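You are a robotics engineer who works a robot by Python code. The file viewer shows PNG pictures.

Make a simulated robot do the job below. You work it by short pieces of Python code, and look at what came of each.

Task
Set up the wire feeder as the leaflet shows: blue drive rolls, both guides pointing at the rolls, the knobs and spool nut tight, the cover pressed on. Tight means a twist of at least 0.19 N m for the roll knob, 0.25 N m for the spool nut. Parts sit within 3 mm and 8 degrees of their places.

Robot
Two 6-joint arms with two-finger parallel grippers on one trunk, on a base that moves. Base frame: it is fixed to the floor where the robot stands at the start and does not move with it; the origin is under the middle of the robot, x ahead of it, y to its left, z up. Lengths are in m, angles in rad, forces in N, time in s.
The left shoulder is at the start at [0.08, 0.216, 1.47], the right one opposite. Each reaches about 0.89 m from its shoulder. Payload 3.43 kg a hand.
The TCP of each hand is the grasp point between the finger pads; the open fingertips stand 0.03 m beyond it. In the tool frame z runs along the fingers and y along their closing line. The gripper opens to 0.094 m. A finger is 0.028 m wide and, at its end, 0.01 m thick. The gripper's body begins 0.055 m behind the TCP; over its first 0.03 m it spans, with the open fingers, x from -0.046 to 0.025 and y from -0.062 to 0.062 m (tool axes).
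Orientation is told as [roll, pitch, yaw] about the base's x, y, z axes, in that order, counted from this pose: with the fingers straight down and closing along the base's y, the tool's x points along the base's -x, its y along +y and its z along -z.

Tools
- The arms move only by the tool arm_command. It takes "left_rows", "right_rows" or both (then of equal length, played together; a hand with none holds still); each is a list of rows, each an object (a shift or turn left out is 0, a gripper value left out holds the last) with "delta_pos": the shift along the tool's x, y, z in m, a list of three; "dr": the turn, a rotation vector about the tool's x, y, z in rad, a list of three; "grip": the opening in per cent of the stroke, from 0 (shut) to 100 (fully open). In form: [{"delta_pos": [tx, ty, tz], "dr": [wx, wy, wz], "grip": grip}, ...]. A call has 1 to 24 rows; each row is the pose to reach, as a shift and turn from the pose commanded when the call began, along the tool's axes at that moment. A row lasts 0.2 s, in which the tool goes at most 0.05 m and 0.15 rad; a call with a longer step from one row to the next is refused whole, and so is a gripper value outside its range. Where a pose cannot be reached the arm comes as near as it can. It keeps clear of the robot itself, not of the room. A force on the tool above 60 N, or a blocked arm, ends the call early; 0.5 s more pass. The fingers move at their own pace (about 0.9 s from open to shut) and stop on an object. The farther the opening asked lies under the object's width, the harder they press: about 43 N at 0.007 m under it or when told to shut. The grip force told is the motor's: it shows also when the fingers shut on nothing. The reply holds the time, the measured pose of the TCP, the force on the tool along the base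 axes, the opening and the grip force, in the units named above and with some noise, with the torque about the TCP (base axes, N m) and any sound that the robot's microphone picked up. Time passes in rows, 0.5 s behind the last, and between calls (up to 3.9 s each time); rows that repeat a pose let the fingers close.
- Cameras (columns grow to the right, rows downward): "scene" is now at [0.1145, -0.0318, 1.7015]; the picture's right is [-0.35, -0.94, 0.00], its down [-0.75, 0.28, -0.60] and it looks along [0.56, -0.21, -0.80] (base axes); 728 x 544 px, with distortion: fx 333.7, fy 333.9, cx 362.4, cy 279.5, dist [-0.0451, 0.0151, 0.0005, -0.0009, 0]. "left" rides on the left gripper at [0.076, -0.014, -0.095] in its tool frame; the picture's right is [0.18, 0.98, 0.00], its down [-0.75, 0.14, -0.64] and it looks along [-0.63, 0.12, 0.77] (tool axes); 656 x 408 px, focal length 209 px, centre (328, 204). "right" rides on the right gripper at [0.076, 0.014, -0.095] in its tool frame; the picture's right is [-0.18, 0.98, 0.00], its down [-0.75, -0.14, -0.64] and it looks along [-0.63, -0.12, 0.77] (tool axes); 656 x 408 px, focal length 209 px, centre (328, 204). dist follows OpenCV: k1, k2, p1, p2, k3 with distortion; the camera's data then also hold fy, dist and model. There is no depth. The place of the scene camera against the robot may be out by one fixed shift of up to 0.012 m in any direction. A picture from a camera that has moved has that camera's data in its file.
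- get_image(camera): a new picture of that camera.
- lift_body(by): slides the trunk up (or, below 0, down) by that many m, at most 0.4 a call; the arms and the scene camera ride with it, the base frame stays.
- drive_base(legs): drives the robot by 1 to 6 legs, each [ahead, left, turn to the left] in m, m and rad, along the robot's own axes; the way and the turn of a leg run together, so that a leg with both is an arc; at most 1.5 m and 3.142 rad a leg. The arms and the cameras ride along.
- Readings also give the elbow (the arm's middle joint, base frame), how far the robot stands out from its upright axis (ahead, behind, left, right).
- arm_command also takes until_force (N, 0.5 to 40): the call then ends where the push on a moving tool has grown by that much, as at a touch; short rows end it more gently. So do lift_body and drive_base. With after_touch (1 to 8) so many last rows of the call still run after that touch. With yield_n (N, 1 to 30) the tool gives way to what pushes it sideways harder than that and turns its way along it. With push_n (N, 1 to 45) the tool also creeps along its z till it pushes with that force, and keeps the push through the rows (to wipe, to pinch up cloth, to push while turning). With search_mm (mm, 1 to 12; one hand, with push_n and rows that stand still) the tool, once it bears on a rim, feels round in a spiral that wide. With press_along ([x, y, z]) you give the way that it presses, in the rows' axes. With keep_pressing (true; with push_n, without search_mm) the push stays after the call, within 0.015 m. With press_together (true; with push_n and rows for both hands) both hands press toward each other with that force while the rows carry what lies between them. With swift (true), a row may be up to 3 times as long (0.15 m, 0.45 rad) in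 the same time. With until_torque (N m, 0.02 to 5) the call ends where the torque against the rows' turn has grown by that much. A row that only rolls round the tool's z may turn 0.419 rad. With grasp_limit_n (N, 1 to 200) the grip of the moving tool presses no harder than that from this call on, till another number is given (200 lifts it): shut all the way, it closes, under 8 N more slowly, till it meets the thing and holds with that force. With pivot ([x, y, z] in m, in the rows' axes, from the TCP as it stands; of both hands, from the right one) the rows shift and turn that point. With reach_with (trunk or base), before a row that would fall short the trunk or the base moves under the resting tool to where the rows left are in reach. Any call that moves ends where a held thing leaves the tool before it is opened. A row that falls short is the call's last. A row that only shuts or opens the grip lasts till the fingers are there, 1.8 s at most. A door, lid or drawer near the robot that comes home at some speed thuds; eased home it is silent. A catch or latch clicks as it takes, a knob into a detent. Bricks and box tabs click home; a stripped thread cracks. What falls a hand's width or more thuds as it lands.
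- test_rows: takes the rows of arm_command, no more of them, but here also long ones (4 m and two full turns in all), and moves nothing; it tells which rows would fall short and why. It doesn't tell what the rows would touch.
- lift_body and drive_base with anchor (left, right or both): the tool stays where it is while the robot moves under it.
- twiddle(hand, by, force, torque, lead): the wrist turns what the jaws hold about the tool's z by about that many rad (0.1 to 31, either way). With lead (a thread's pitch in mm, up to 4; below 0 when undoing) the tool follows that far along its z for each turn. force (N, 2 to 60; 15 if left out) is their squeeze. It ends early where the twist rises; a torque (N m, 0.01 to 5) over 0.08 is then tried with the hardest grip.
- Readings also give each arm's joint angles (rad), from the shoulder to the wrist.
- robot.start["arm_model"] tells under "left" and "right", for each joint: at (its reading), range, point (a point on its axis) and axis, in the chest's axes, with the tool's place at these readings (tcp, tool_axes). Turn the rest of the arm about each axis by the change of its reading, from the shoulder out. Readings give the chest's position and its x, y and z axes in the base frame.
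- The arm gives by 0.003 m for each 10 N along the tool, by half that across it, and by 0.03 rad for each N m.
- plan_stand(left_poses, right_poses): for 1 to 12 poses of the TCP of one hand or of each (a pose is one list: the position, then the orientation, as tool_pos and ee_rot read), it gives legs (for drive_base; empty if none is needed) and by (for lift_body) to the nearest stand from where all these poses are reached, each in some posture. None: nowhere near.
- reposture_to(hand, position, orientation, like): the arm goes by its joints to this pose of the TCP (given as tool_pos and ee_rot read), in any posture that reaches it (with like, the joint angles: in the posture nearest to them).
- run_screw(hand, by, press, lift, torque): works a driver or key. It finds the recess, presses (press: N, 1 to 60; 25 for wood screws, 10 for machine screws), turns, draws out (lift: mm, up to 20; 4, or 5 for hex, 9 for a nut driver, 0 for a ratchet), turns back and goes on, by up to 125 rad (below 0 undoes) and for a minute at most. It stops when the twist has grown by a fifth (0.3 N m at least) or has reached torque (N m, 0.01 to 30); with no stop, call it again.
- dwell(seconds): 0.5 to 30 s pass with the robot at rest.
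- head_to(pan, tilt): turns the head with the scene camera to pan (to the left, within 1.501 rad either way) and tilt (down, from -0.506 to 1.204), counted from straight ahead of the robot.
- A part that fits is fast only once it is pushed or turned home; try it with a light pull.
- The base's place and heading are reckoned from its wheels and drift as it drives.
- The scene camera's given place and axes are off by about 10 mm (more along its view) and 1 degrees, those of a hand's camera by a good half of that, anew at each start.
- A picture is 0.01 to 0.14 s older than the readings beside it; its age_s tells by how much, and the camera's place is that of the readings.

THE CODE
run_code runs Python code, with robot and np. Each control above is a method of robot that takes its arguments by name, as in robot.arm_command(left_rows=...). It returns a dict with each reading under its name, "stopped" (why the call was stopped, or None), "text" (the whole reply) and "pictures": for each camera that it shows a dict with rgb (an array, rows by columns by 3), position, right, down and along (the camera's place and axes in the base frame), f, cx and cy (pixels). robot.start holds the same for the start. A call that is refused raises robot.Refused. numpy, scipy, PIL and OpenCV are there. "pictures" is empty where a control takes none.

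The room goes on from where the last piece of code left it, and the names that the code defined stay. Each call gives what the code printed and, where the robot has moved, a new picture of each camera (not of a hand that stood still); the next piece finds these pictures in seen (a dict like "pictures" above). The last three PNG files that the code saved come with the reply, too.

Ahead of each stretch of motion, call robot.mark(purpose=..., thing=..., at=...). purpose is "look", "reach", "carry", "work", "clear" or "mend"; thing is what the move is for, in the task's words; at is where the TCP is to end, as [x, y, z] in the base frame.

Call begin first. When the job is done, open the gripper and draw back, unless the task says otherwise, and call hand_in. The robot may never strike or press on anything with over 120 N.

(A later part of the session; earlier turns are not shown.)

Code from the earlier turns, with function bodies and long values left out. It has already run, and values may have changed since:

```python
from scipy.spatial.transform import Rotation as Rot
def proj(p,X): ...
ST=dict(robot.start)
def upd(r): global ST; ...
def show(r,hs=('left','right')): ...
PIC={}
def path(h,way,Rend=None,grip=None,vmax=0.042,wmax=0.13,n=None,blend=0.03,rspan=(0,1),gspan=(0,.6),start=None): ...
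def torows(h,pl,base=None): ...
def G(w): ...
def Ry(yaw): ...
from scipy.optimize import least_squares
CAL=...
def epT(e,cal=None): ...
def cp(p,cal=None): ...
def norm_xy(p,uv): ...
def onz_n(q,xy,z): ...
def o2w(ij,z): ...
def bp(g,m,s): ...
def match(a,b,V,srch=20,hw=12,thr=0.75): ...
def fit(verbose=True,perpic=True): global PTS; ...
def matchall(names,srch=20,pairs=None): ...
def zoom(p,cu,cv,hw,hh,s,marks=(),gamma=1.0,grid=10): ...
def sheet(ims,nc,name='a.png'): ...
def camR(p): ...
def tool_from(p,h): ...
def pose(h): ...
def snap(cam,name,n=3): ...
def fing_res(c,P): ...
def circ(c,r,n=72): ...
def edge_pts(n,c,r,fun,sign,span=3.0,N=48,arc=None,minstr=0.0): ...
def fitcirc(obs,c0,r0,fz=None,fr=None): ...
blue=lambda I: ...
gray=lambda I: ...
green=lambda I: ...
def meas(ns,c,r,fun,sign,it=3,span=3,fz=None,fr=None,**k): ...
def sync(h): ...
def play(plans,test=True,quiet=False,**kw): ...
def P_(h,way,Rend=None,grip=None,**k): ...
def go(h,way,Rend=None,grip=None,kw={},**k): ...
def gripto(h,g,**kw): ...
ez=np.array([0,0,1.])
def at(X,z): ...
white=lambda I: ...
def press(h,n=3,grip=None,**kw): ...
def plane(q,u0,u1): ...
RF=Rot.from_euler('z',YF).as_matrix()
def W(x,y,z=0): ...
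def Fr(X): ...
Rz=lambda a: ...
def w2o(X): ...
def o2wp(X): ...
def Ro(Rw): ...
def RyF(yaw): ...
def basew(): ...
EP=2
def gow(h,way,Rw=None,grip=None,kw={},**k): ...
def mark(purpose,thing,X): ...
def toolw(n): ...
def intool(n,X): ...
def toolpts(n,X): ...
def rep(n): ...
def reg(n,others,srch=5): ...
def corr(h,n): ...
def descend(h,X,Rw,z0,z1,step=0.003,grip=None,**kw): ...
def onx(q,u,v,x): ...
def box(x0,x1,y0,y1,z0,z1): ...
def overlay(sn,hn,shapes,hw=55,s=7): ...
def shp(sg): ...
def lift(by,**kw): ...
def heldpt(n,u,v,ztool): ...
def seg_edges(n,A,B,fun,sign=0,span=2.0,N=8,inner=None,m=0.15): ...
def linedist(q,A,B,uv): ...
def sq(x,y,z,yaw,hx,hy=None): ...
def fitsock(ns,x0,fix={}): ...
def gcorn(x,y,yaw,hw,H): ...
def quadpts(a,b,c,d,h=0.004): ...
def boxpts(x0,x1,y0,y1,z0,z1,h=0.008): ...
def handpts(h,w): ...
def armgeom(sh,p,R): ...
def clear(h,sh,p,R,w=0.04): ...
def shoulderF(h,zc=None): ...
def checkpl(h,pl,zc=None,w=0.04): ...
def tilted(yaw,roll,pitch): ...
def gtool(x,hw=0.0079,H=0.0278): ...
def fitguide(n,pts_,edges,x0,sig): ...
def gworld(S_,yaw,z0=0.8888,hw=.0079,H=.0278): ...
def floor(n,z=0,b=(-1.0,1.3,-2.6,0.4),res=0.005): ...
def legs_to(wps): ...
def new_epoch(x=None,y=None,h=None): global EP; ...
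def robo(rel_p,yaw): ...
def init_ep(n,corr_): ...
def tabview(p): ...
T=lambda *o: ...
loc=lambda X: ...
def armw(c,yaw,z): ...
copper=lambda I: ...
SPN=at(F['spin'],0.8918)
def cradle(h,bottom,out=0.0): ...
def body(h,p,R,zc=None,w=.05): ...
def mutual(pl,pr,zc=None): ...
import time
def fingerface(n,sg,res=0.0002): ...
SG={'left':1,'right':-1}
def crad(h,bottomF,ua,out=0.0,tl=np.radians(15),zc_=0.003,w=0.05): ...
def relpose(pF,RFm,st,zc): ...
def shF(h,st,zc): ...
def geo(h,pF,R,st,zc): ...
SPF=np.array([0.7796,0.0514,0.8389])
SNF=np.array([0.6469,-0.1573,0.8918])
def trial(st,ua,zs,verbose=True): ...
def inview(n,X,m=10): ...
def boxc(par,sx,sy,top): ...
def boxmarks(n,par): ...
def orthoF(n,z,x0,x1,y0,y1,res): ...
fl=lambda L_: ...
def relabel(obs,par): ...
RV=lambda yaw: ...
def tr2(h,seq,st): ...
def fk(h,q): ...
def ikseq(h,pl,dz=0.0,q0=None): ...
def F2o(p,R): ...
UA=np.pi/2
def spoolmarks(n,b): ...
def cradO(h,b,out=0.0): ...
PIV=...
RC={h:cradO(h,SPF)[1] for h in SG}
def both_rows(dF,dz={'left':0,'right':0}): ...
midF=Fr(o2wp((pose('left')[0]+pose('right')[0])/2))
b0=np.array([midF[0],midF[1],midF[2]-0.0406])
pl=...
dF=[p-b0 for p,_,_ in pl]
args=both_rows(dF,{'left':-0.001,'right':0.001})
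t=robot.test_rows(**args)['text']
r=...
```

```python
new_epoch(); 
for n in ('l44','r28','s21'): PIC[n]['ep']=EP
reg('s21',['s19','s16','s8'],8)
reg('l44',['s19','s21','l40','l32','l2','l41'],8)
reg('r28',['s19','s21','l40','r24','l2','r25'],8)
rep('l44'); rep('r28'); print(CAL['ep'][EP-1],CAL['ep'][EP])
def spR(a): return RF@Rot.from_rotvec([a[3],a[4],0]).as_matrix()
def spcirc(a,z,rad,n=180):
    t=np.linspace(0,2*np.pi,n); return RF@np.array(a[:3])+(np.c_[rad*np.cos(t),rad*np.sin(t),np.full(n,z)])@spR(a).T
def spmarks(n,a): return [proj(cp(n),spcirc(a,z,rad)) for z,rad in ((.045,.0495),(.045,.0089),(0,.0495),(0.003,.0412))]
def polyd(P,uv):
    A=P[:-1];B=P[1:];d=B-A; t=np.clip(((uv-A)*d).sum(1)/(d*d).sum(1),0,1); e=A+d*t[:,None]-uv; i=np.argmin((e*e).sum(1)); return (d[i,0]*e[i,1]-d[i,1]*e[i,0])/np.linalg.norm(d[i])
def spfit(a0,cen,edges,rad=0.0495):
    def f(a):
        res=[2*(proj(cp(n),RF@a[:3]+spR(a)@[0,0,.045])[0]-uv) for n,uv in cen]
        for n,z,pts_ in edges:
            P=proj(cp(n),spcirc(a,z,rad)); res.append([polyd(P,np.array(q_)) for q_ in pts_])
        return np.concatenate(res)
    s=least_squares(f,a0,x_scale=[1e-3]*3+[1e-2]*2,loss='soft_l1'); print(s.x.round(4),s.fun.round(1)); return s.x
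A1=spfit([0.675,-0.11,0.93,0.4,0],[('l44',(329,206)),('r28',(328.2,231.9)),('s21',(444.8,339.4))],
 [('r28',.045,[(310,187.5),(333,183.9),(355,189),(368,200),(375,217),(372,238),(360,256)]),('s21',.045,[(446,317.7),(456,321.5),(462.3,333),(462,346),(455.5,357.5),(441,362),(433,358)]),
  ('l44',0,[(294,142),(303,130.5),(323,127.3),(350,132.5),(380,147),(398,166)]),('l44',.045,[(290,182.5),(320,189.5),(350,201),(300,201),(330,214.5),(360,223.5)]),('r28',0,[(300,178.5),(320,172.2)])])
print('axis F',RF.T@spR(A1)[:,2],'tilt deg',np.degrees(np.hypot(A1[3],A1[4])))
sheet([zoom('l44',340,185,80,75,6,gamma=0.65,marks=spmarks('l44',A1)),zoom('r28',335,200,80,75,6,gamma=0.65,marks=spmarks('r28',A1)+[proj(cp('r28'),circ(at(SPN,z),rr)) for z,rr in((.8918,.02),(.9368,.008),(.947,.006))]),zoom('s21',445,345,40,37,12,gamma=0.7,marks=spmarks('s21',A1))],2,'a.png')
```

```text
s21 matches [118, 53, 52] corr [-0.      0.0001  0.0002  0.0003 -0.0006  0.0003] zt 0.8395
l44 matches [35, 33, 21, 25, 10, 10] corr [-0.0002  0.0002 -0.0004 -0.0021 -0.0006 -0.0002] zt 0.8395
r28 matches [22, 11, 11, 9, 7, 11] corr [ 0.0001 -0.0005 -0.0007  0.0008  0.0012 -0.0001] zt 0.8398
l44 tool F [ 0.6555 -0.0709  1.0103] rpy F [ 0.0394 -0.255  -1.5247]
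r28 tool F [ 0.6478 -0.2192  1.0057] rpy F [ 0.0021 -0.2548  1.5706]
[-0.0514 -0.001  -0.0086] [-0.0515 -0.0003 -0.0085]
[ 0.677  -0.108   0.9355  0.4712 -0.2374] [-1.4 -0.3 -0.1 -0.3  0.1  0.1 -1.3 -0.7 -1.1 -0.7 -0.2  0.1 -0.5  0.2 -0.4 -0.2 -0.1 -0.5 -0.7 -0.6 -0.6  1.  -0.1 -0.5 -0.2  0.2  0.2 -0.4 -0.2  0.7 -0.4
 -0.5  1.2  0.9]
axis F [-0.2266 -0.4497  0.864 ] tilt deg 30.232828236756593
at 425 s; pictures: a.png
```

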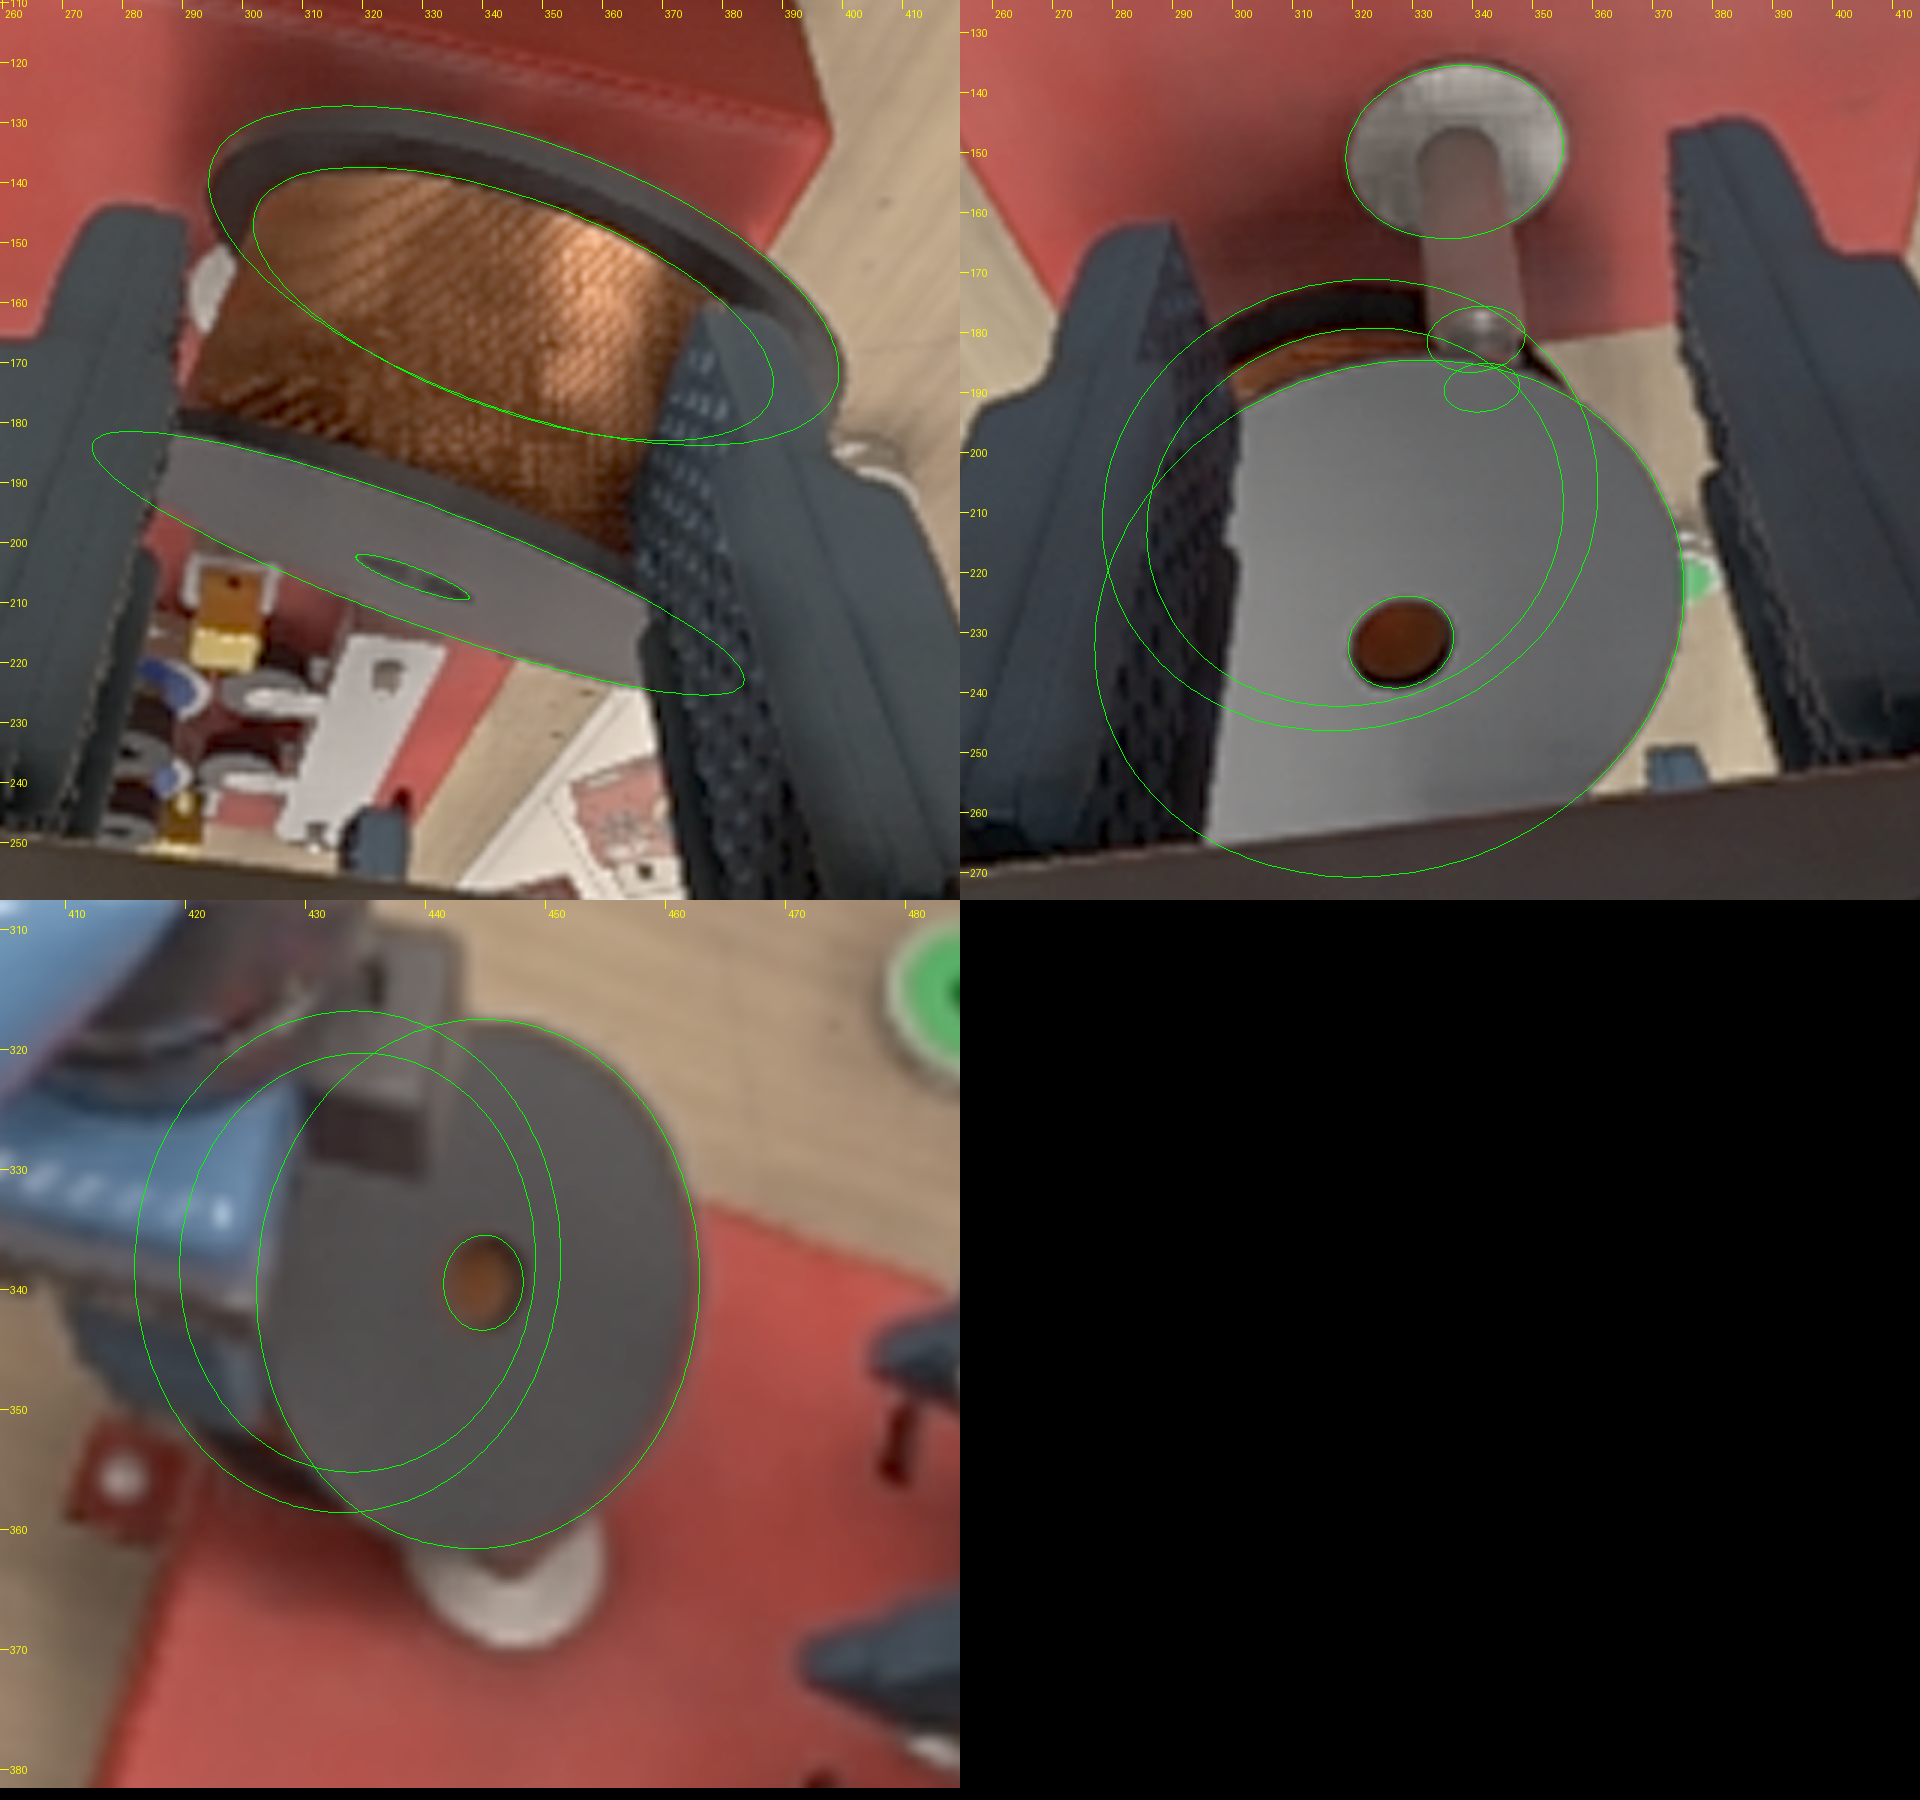

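```python
sheet([orthoF(n,0.8888,0.54,0.76,-0.24,-0.04,0.00028) for n in ['l44','l40','r28','s19']],2,'a.png')
tL,RL=toolw('l44'); tLF=Fr(tL); RLF=RF.T@RL; w_=ST['left_width']
Rs=RF.T@spR(A1)
for sg in (1,-1):
    for x,z in ((-.0125,.03),(.0125,.03),(-.0125,.02),(-.0125,.01)):
        P=tLF+RLF@[x,sg*w_/2,z]; d=Rs.T@(P-A1[:3]); print(sg,x,z,P.round(4),'axial %.4f radial %.4f az %.0f'%(d[2],np.hypot(*d[:2]),np.degrees(np.arctan2(d[1],d[0]))))
d=Rs.T@(at(SNF,0.946)-A1[:3]); print('stud top: axial %.4f radial %.4f az %.0f'%(d[2],np.hypot(*d[:2]),np.degrees(np.arctan2(d[1],d[0]))))
Fo=lambda v: RF.T@epT(EP)[0]@np.array(v)
print('force F',Fo(ST['left_contact_force']),'torque',Fo(ST['left_ft_torque']))
f_=Fo(ST['left_contact_force']); m_=Fo(ST['left_ft_torque']); r0_=np.cross(f_,m_)/(f_@f_); 
for s_ in (-0.03,-0.02,-0.01,0): print('line of action',(tLF+r0_+s_*f_/np.linalg.norm(f_)).round(4))
print(robot.test_rows(left_rows=[{'delta_pos':[0,0,0]}]))
```

```text
1 -0.0125 0.03 [ 0.6839 -0.089   0.9854] axial 0.0331 radial 0.0426 az 66
1 0.0125 0.03 [ 0.6828 -0.0648  0.9791] axial 0.0170 radial 0.0593 az 77
1 -0.0125 0.02 [ 0.6834 -0.0865  0.9951] axial 0.0404 radial 0.0493 az 68
1 -0.0125 0.01 [ 0.6829 -0.084   1.0048] axial 0.0477 radial 0.0560 az 69
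-1 -0.0125 0.03 [ 0.6312 -0.0919  0.9834] axial 0.0446 radial 0.0517 az 132
-1 0.0125 0.03 [ 0.63   -0.0678  0.9771] axial 0.0285 radial 0.0689 az 124
-1 -0.0125 0.02 [ 0.6306 -0.0894  0.9931] axial 0.0519 radial 0.0558 az 126
-1 -0.0125 0.01 [ 0.6301 -0.0869  1.0027] axial 0.0593 radial 0.0605 az 121
stud top: axial 0.0381 radial 0.0447 az -123
force F [20.1925 35.9488 15.9   ] torque [ 0.5171 -0.8155  1.38  ]
line of action [ 0.6738 -0.1053  0.9815]
line of action [ 0.6784 -0.0972  0.9851]
line of action [ 0.6829 -0.0891  0.9887]
line of action [ 0.6875 -0.0809  0.9923]
{'stopped': None, 'text': 'every row is in reach', 'every row is in reach': '', 'pictures': {}}
at 425 s; pictures: scene, a.png
```

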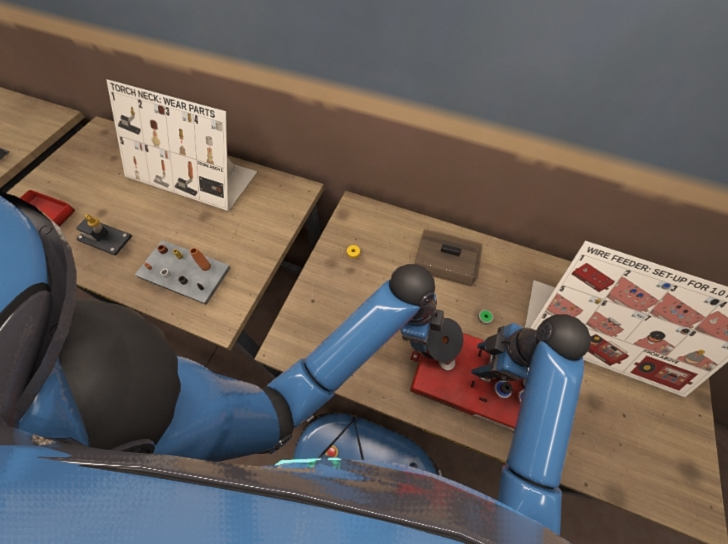

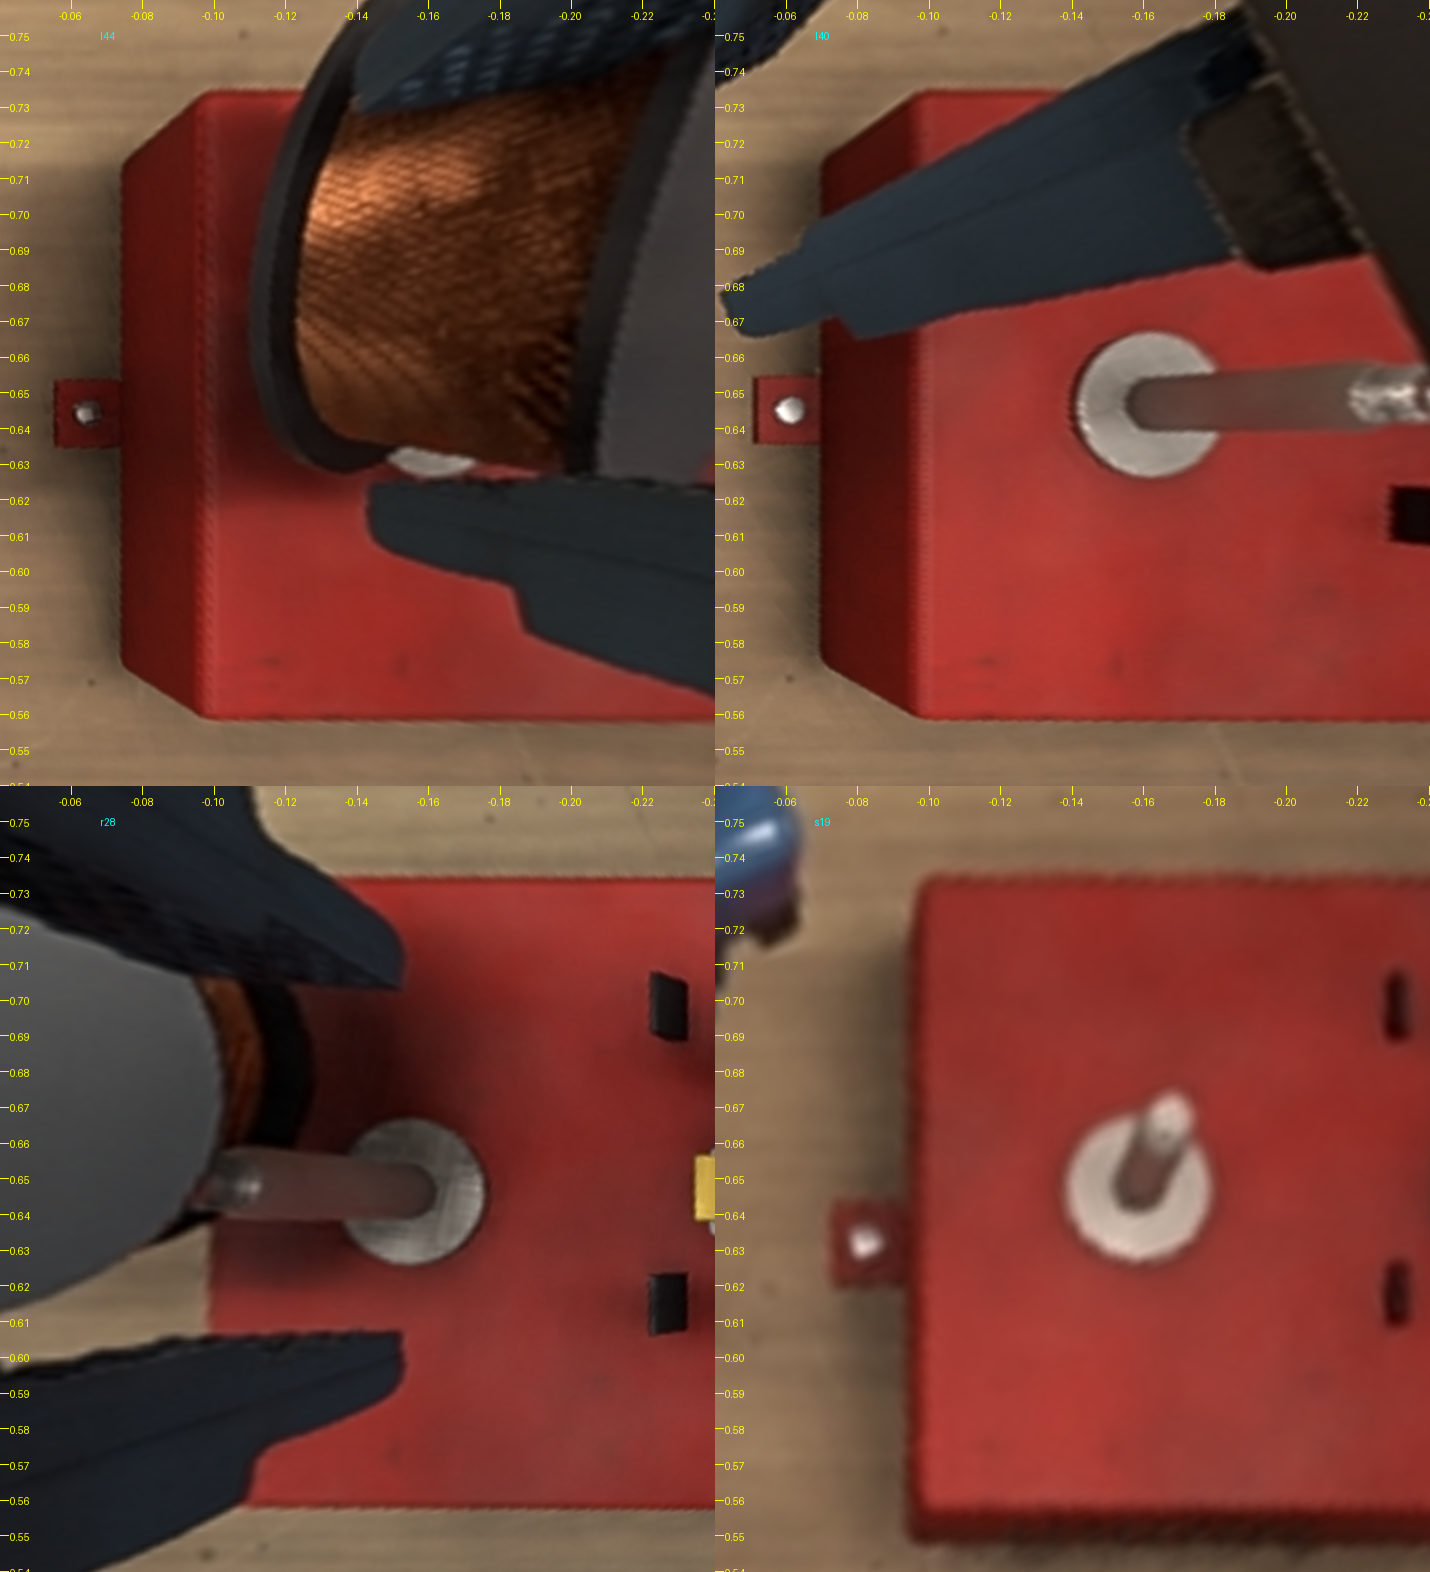

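```python
def okrow(h,dp=(0,0,0),dr=(0,0,0)):
    n=max(1,int(np.ceil(np.linalg.norm(dr)/1.5)))
    rows=[{'delta_pos':[float(v)*(i+1)/n for v in dp],'dr':[float(v)*(i+1)/n for v in dr]} for i in range(n)]
    t=robot.test_rows(**{h+'_rows':rows})['text']; return 'every row is in reach' in t,t
def bis(f,lo,hi,n=9):
    for i in range(n):
        m=(lo+hi)/2
        if f(m)[0]: lo=m
        else: hi=m
    return lo,f(hi)[1][:130]
t0=time.time()
for h in SG:
    q7=ST[h+'_joint angles'][6]
    a=bis(lambda x:okrow(h,dr=(0,0,x)),3.002+q7-0.25,3.002+q7+0.25,8); print(h,'q7',q7,'room',3.002+q7,a)
for h in SG:
    p,R=pose(h); C=np.array(ST['chest axes']).T; shp_=np.array(ST['chest position'])+C@[0.0797,0.2157*SG[h],0.0002]; wr_=p-0.205*R[:,2]
    for az in (-0.6,0,0.6,1.2):
        d=Rz(ST['robot x, y, heading'][2]+az*SG[h])@[1,0,0]
        x,t=bis(lambda x:okrow(h,dp=RC[h].T@d*x),0.05,0.75,10); print(h,az,round(x,4),'D from measured %.4f'%np.linalg.norm(p-0.205*RC[h][:,2]+d*x-shp_),t[35:])
print(time.time()-t0)
```

```text
left q7 -0.963 room 2.0389999999999997 (2.0663437499999997, 'left hand would fall short: row 2 (row 2: joint 6 at its end (1 is at the shoulder); short by 0.001 m and 0.052 rad; no clear post')
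right q7 -1.428 room 1.5739999999999998 (1.8220468749999998, 'every row is in reach')
left -0.6 0.2735 D from measured 0.6837 row 1: the arm is stretched; short by 0.003 m and 0.0 rad; another posture of the arm reaches t
left 0 0.2934 D from measured 0.6858 row 1: the arm is stretched; short by 0.003 m and 0.0 rad; another posture of the arm reaches t
left 0.6 0.3822 D from measured 0.6886 row 1: the arm is stretched; short by 0.004 m and 0.0 rad; the last pose is in reach with the t
left 1.2 0.5613 D from measured 0.6890 row 1: the arm is stretched; short by 0.003 m and 0.0 rad; the last pose is in reach with the t
right -0.6 0.3392 D from measured 0.6852 (row 1: the arm is stretched; short by 0.003 m and 0.0 rad; the last pose is in reach with the 
right 0 0.3166 D from measured 0.6860 (row 1: the arm is stretched; short by 0.003 m and 0.0 rad; the last pose is in reach with the 
right 0.6 0.3521 D from measured 0.6870 (row 1: the arm is stretched; short by 0.004 m and 0.0 rad; the last pose is in reach with the 
right 1.2 0.4561 D from measured 0.6874 (row 1: the arm is stretched; short by 0.003 m and 0.0 rad; the last pose is in reach with the 
19.240507125854492
at 425 s; pictures: scene
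```

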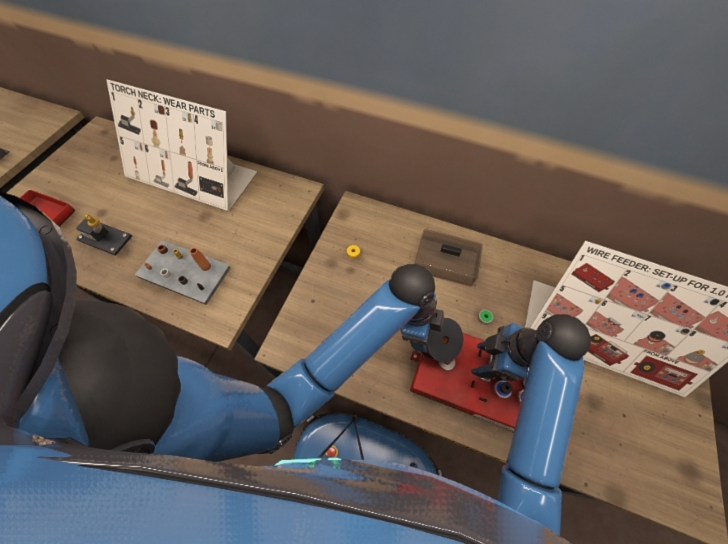

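```python
pm,Rm_=pose('left'); f_o=np.array(ST['left_contact_force']); zt_o=RC['left'][:,2]
defl=0.0003*(f_o@zt_o)*zt_o+0.00015*(f_o-(f_o@zt_o)*zt_o)
LC=[Fr(o2wp(pm-defl)),RF.T@epT(EP)[0]@RC['left']]   # commanded pose of the left hand, table frame
print(LC[0])
def stepL(seq,hold=1,grip=None,**kw):
    global LC
    base=F2o(*LC); rows=torows('left',[(*F2o(p,R),grip) for p,R in list(seq)+[seq[-1]]*hold],base)
    t=robot.test_rows(left_rows=rows)['text']
    if 'every row' not in t: print('NOT MOVED',t); return None
    r=upd(robot.arm_command(left_rows=rows,**kw)); LC=[np.array(seq[-1][0]),np.array(seq[-1][1])]
    print('t',r['time'],r['stopped'],'F',Fo(r['left_contact_force']).round(1),'T',Fo(r['left_ft_torque']).round(2),'tcp',Fr(o2wp(r['left_tool_pos'])).round(4),'cmd',LC[0].round(4),'w',r['left_width'],'base',r['robot x, y, heading'])
    for l in r['text'].split('\n'):
        if 'sound' in l or 'hear' in l or 'short' in l: print('  >',l)
    return r
mark('mend','spool',W(0.675,-0.05,0.94))
d=np.array([0.0035,0.005,0.0045])
r=stepL([(LC[0]+d*t,LC[1]) for t in (0.2,0.5,0.8,1)])
snap('left','l45'); snap('right','r29'); snap('scene','s22')
sheet([zoom('l45',340,185,80,75,6,gamma=0.65),zoom('r29',335,200,80,75,6,gamma=0.65)],2,'a.png')
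```

```text
[ 0.6525 -0.0778  1.0037]
t 426.3 None F [15.6 26.2 10.6] T [ 0.47 -0.66  1.01] tcp [ 0.6547 -0.0718  1.0117] cmd [ 0.656  -0.0728  1.0082] w 0.0525 base [0.2811, -0.154, -0.303]
at 426 s; pictures: scene, a.png
```

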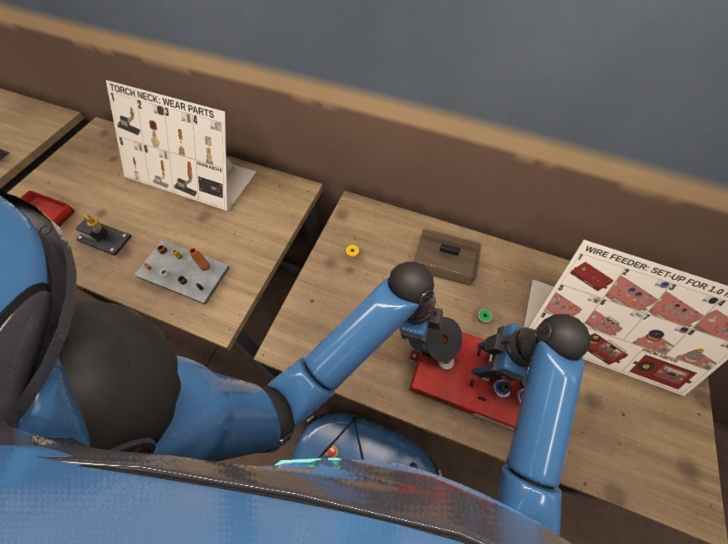

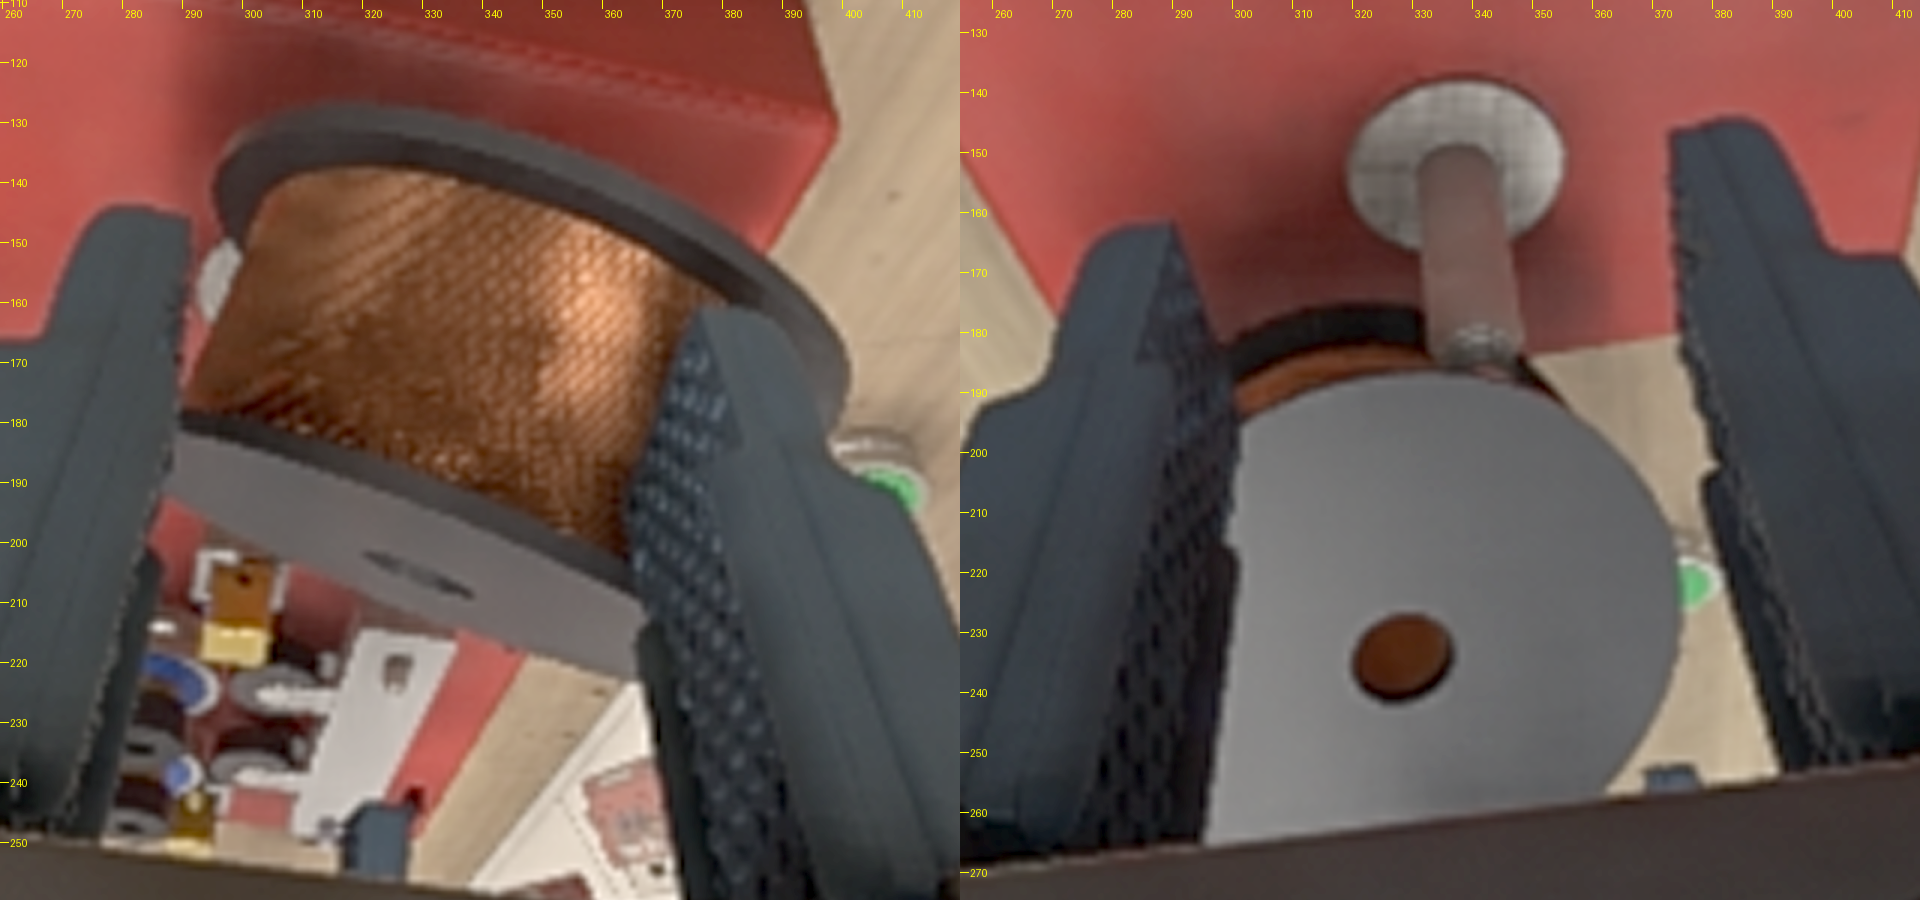

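```python
d=np.array([0.0058,0.008,0.0062])
r=stepL([(LC[0]+d*t,LC[1]) for t in (0.1,0.3,0.55,0.8,0.95,1)])
snap('left','l46'); snap('right','r30'); snap('scene','s23')
new_epoch()
for n in ('l46','r30','s23'): PIC[n]['ep']=EP
reg('s23',['s19','s21','s8'],8); reg('l46',['s19','s21','l40','l44'],8); reg('r30',['s19','s21','l40','r28'],8)
rep('l46'); rep('r30'); print(CAL['ep'][EP],ST['chest axes'])
sheet([zoom('l46',340,185,80,75,6,gamma=0.65,marks=spmarks('l46',A1)),zoom('r30',335,200,80,75,6,gamma=0.65,marks=spmarks('r30',A1))],2,'a.png')
```

```text
t 427.7 None F [ 6.9 10.6  1.2] T [ 0.2  -0.14  0.41] tcp [ 0.6548 -0.0714  1.013 ] cmd [ 0.6618 -0.0648  1.0144] w 0.0509 base [0.275, -0.1563, -0.305]
s23 matches [114, 122, 72] corr [-0.      0.0001  0.0002  0.0002 -0.0007  0.0004] zt 0.8398
l46 matches [43, 38, 21, 64] corr [ 0.0002 -0.0001  0.0001 -0.0019  0.0013  0.001 ] zt 0.8398
r30 matches [23, 17, 13, 73] corr [ 0.0004 -0.0001 -0.0002 -0.0001  0.0003  0.0002] zt 0.8399
l46 tool F [ 0.656  -0.0706  1.0141] rpy F [ 0.0112 -0.2581 -1.556 ]
r30 tool F [ 0.6462 -0.2244  1.0054] rpy F [ 0.0019 -0.2571  1.5685]
[-0.0509 -0.0007 -0.0088] [[0.9545, -0.2983, -0.001], [0.2983, 0.9545, -0.0017], [0.0015, 0.0013, 1.0]]
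at 428 s; pictures: scene, a.png
```

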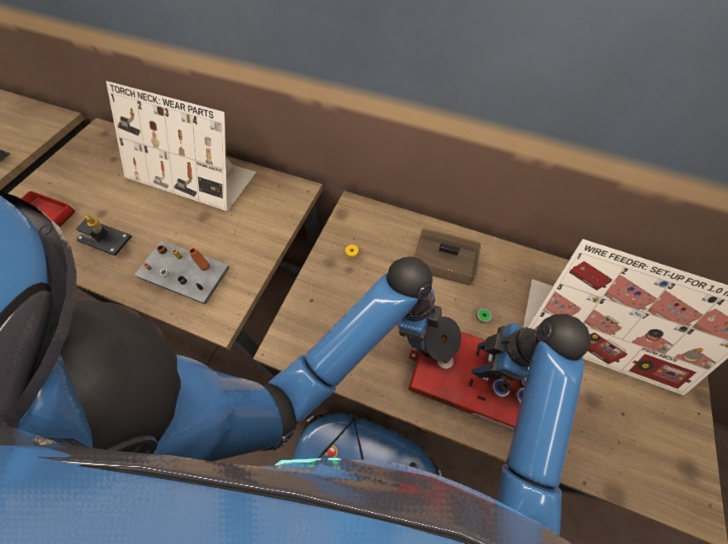

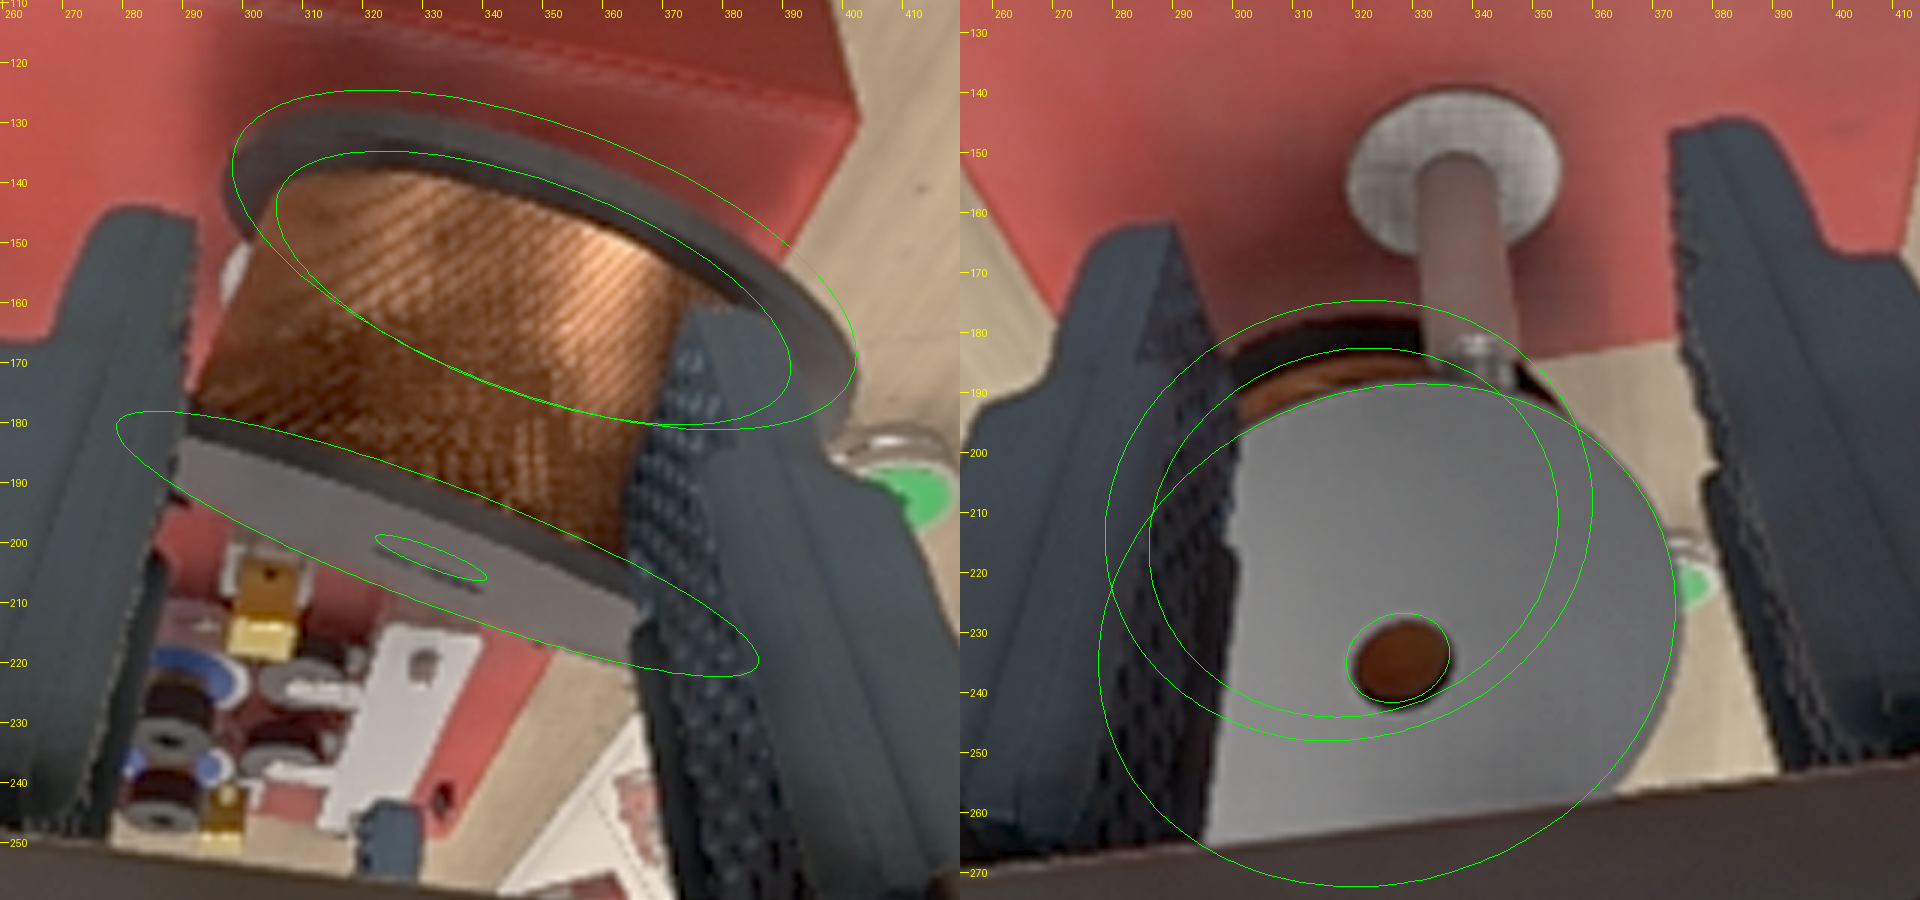

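```python
f_=Fo(ST['left_contact_force']); LC[0]=Fr(toolw('l46')[0])-f_*[0.00045,0.00045,0.0003]
AZ0=np.radians(61); TH0=np.radians(31.3); LC0=[LC[0].copy(),LC[1].copy()]
HG=at(SNF,0.946)
def hinge(az,th,extra=0.0,dz=0.0):
    """pose of the left hand that rides with the spool, tilted by th at azimuth az; below 19 deg the lower rim slides on the shaft"""
    u0=np.array([np.cos(AZ0),np.sin(AZ0),0]); H0=HG+0.004*u0
    Rt=Rot.from_rotvec(np.cross(ez,u0)*(TH0-th)).as_matrix()
    p=H0+Rt@(LC0[0]-H0); R=Rt@LC0[1]
    rim=0.004-0.0083*np.cos(th)+0.040*np.sin(th)      # lower rim's distance from the spindle axis, if only hinged
    p=p+u0*(max(0,0.008-rim)+extra)+[0,0,dz]
    Ra=Rz(az-AZ0); return HG+Ra@(p-HG),Ra@R
print([round(0.004-0.0083*np.cos(np.radians(t))+0.040*np.sin(np.radians(t)),4) for t in (31,20,18,10,0)])
AZ1=np.radians(36)
full=[hinge(AZ1,np.radians(t),0,dz) for t,dz in ((19,0),(10,0),(0,0),(0,-0.018))]
print(robot.test_rows(left_rows=torows('left',[(*F2o(p,R),None) for p,R in full],F2o(*LC)))['text'])
print(ikseq('left',[F2o(*x) for x in full]).round(2)); print([x[0].round(3) for x in full])
sm=lambda n:(1-np.cos(np.pi*np.arange(1,n+1)/n))/2
r=stepL([hinge(AZ0+(np.radians(46)-AZ0)*t,TH0+(np.radians(26)-TH0)*t) for t in sm(8)])
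snap('left','l47'); snap('right','r31')
sheet([zoom('l47',340,185,80,75,6,gamma=0.65),zoom('r31',335,200,80,75,6,gamma=0.65)],2,'a.png')
```

```text
[np.float64(0.0175), np.float64(0.0099), np.float64(0.0085), np.float64(0.0028), np.float64(-0.0043)]
every row is in reach
[[-0.33  0.21  0.    1.58  0.46 -1.9  -1.52  0.  ]
 [-0.26  0.28  0.    1.39  0.58 -1.91 -1.58  0.  ]
 [-0.19  0.37  0.    1.14  0.68 -1.9  -1.67  0.  ]
 [-0.19  0.38  0.    1.06  0.67 -1.85 -1.71  0.  ]]
[array([ 0.697, -0.078,  0.997]), array([ 0.707, -0.071,  0.983]), array([ 0.717, -0.064,  0.967]), array([ 0.717, -0.064,  0.949])]
t 429.6 None F [ 7.8  7.1 -0.8] T [ 0.2  -0.21  0.38] tcp [ 0.6816 -0.072   1.0064] cmd [ 0.678  -0.0755  1.0069] w 0.051 base [0.2752, -0.1562, -0.303]
at 430 s; pictures: scene, left, a.png
```

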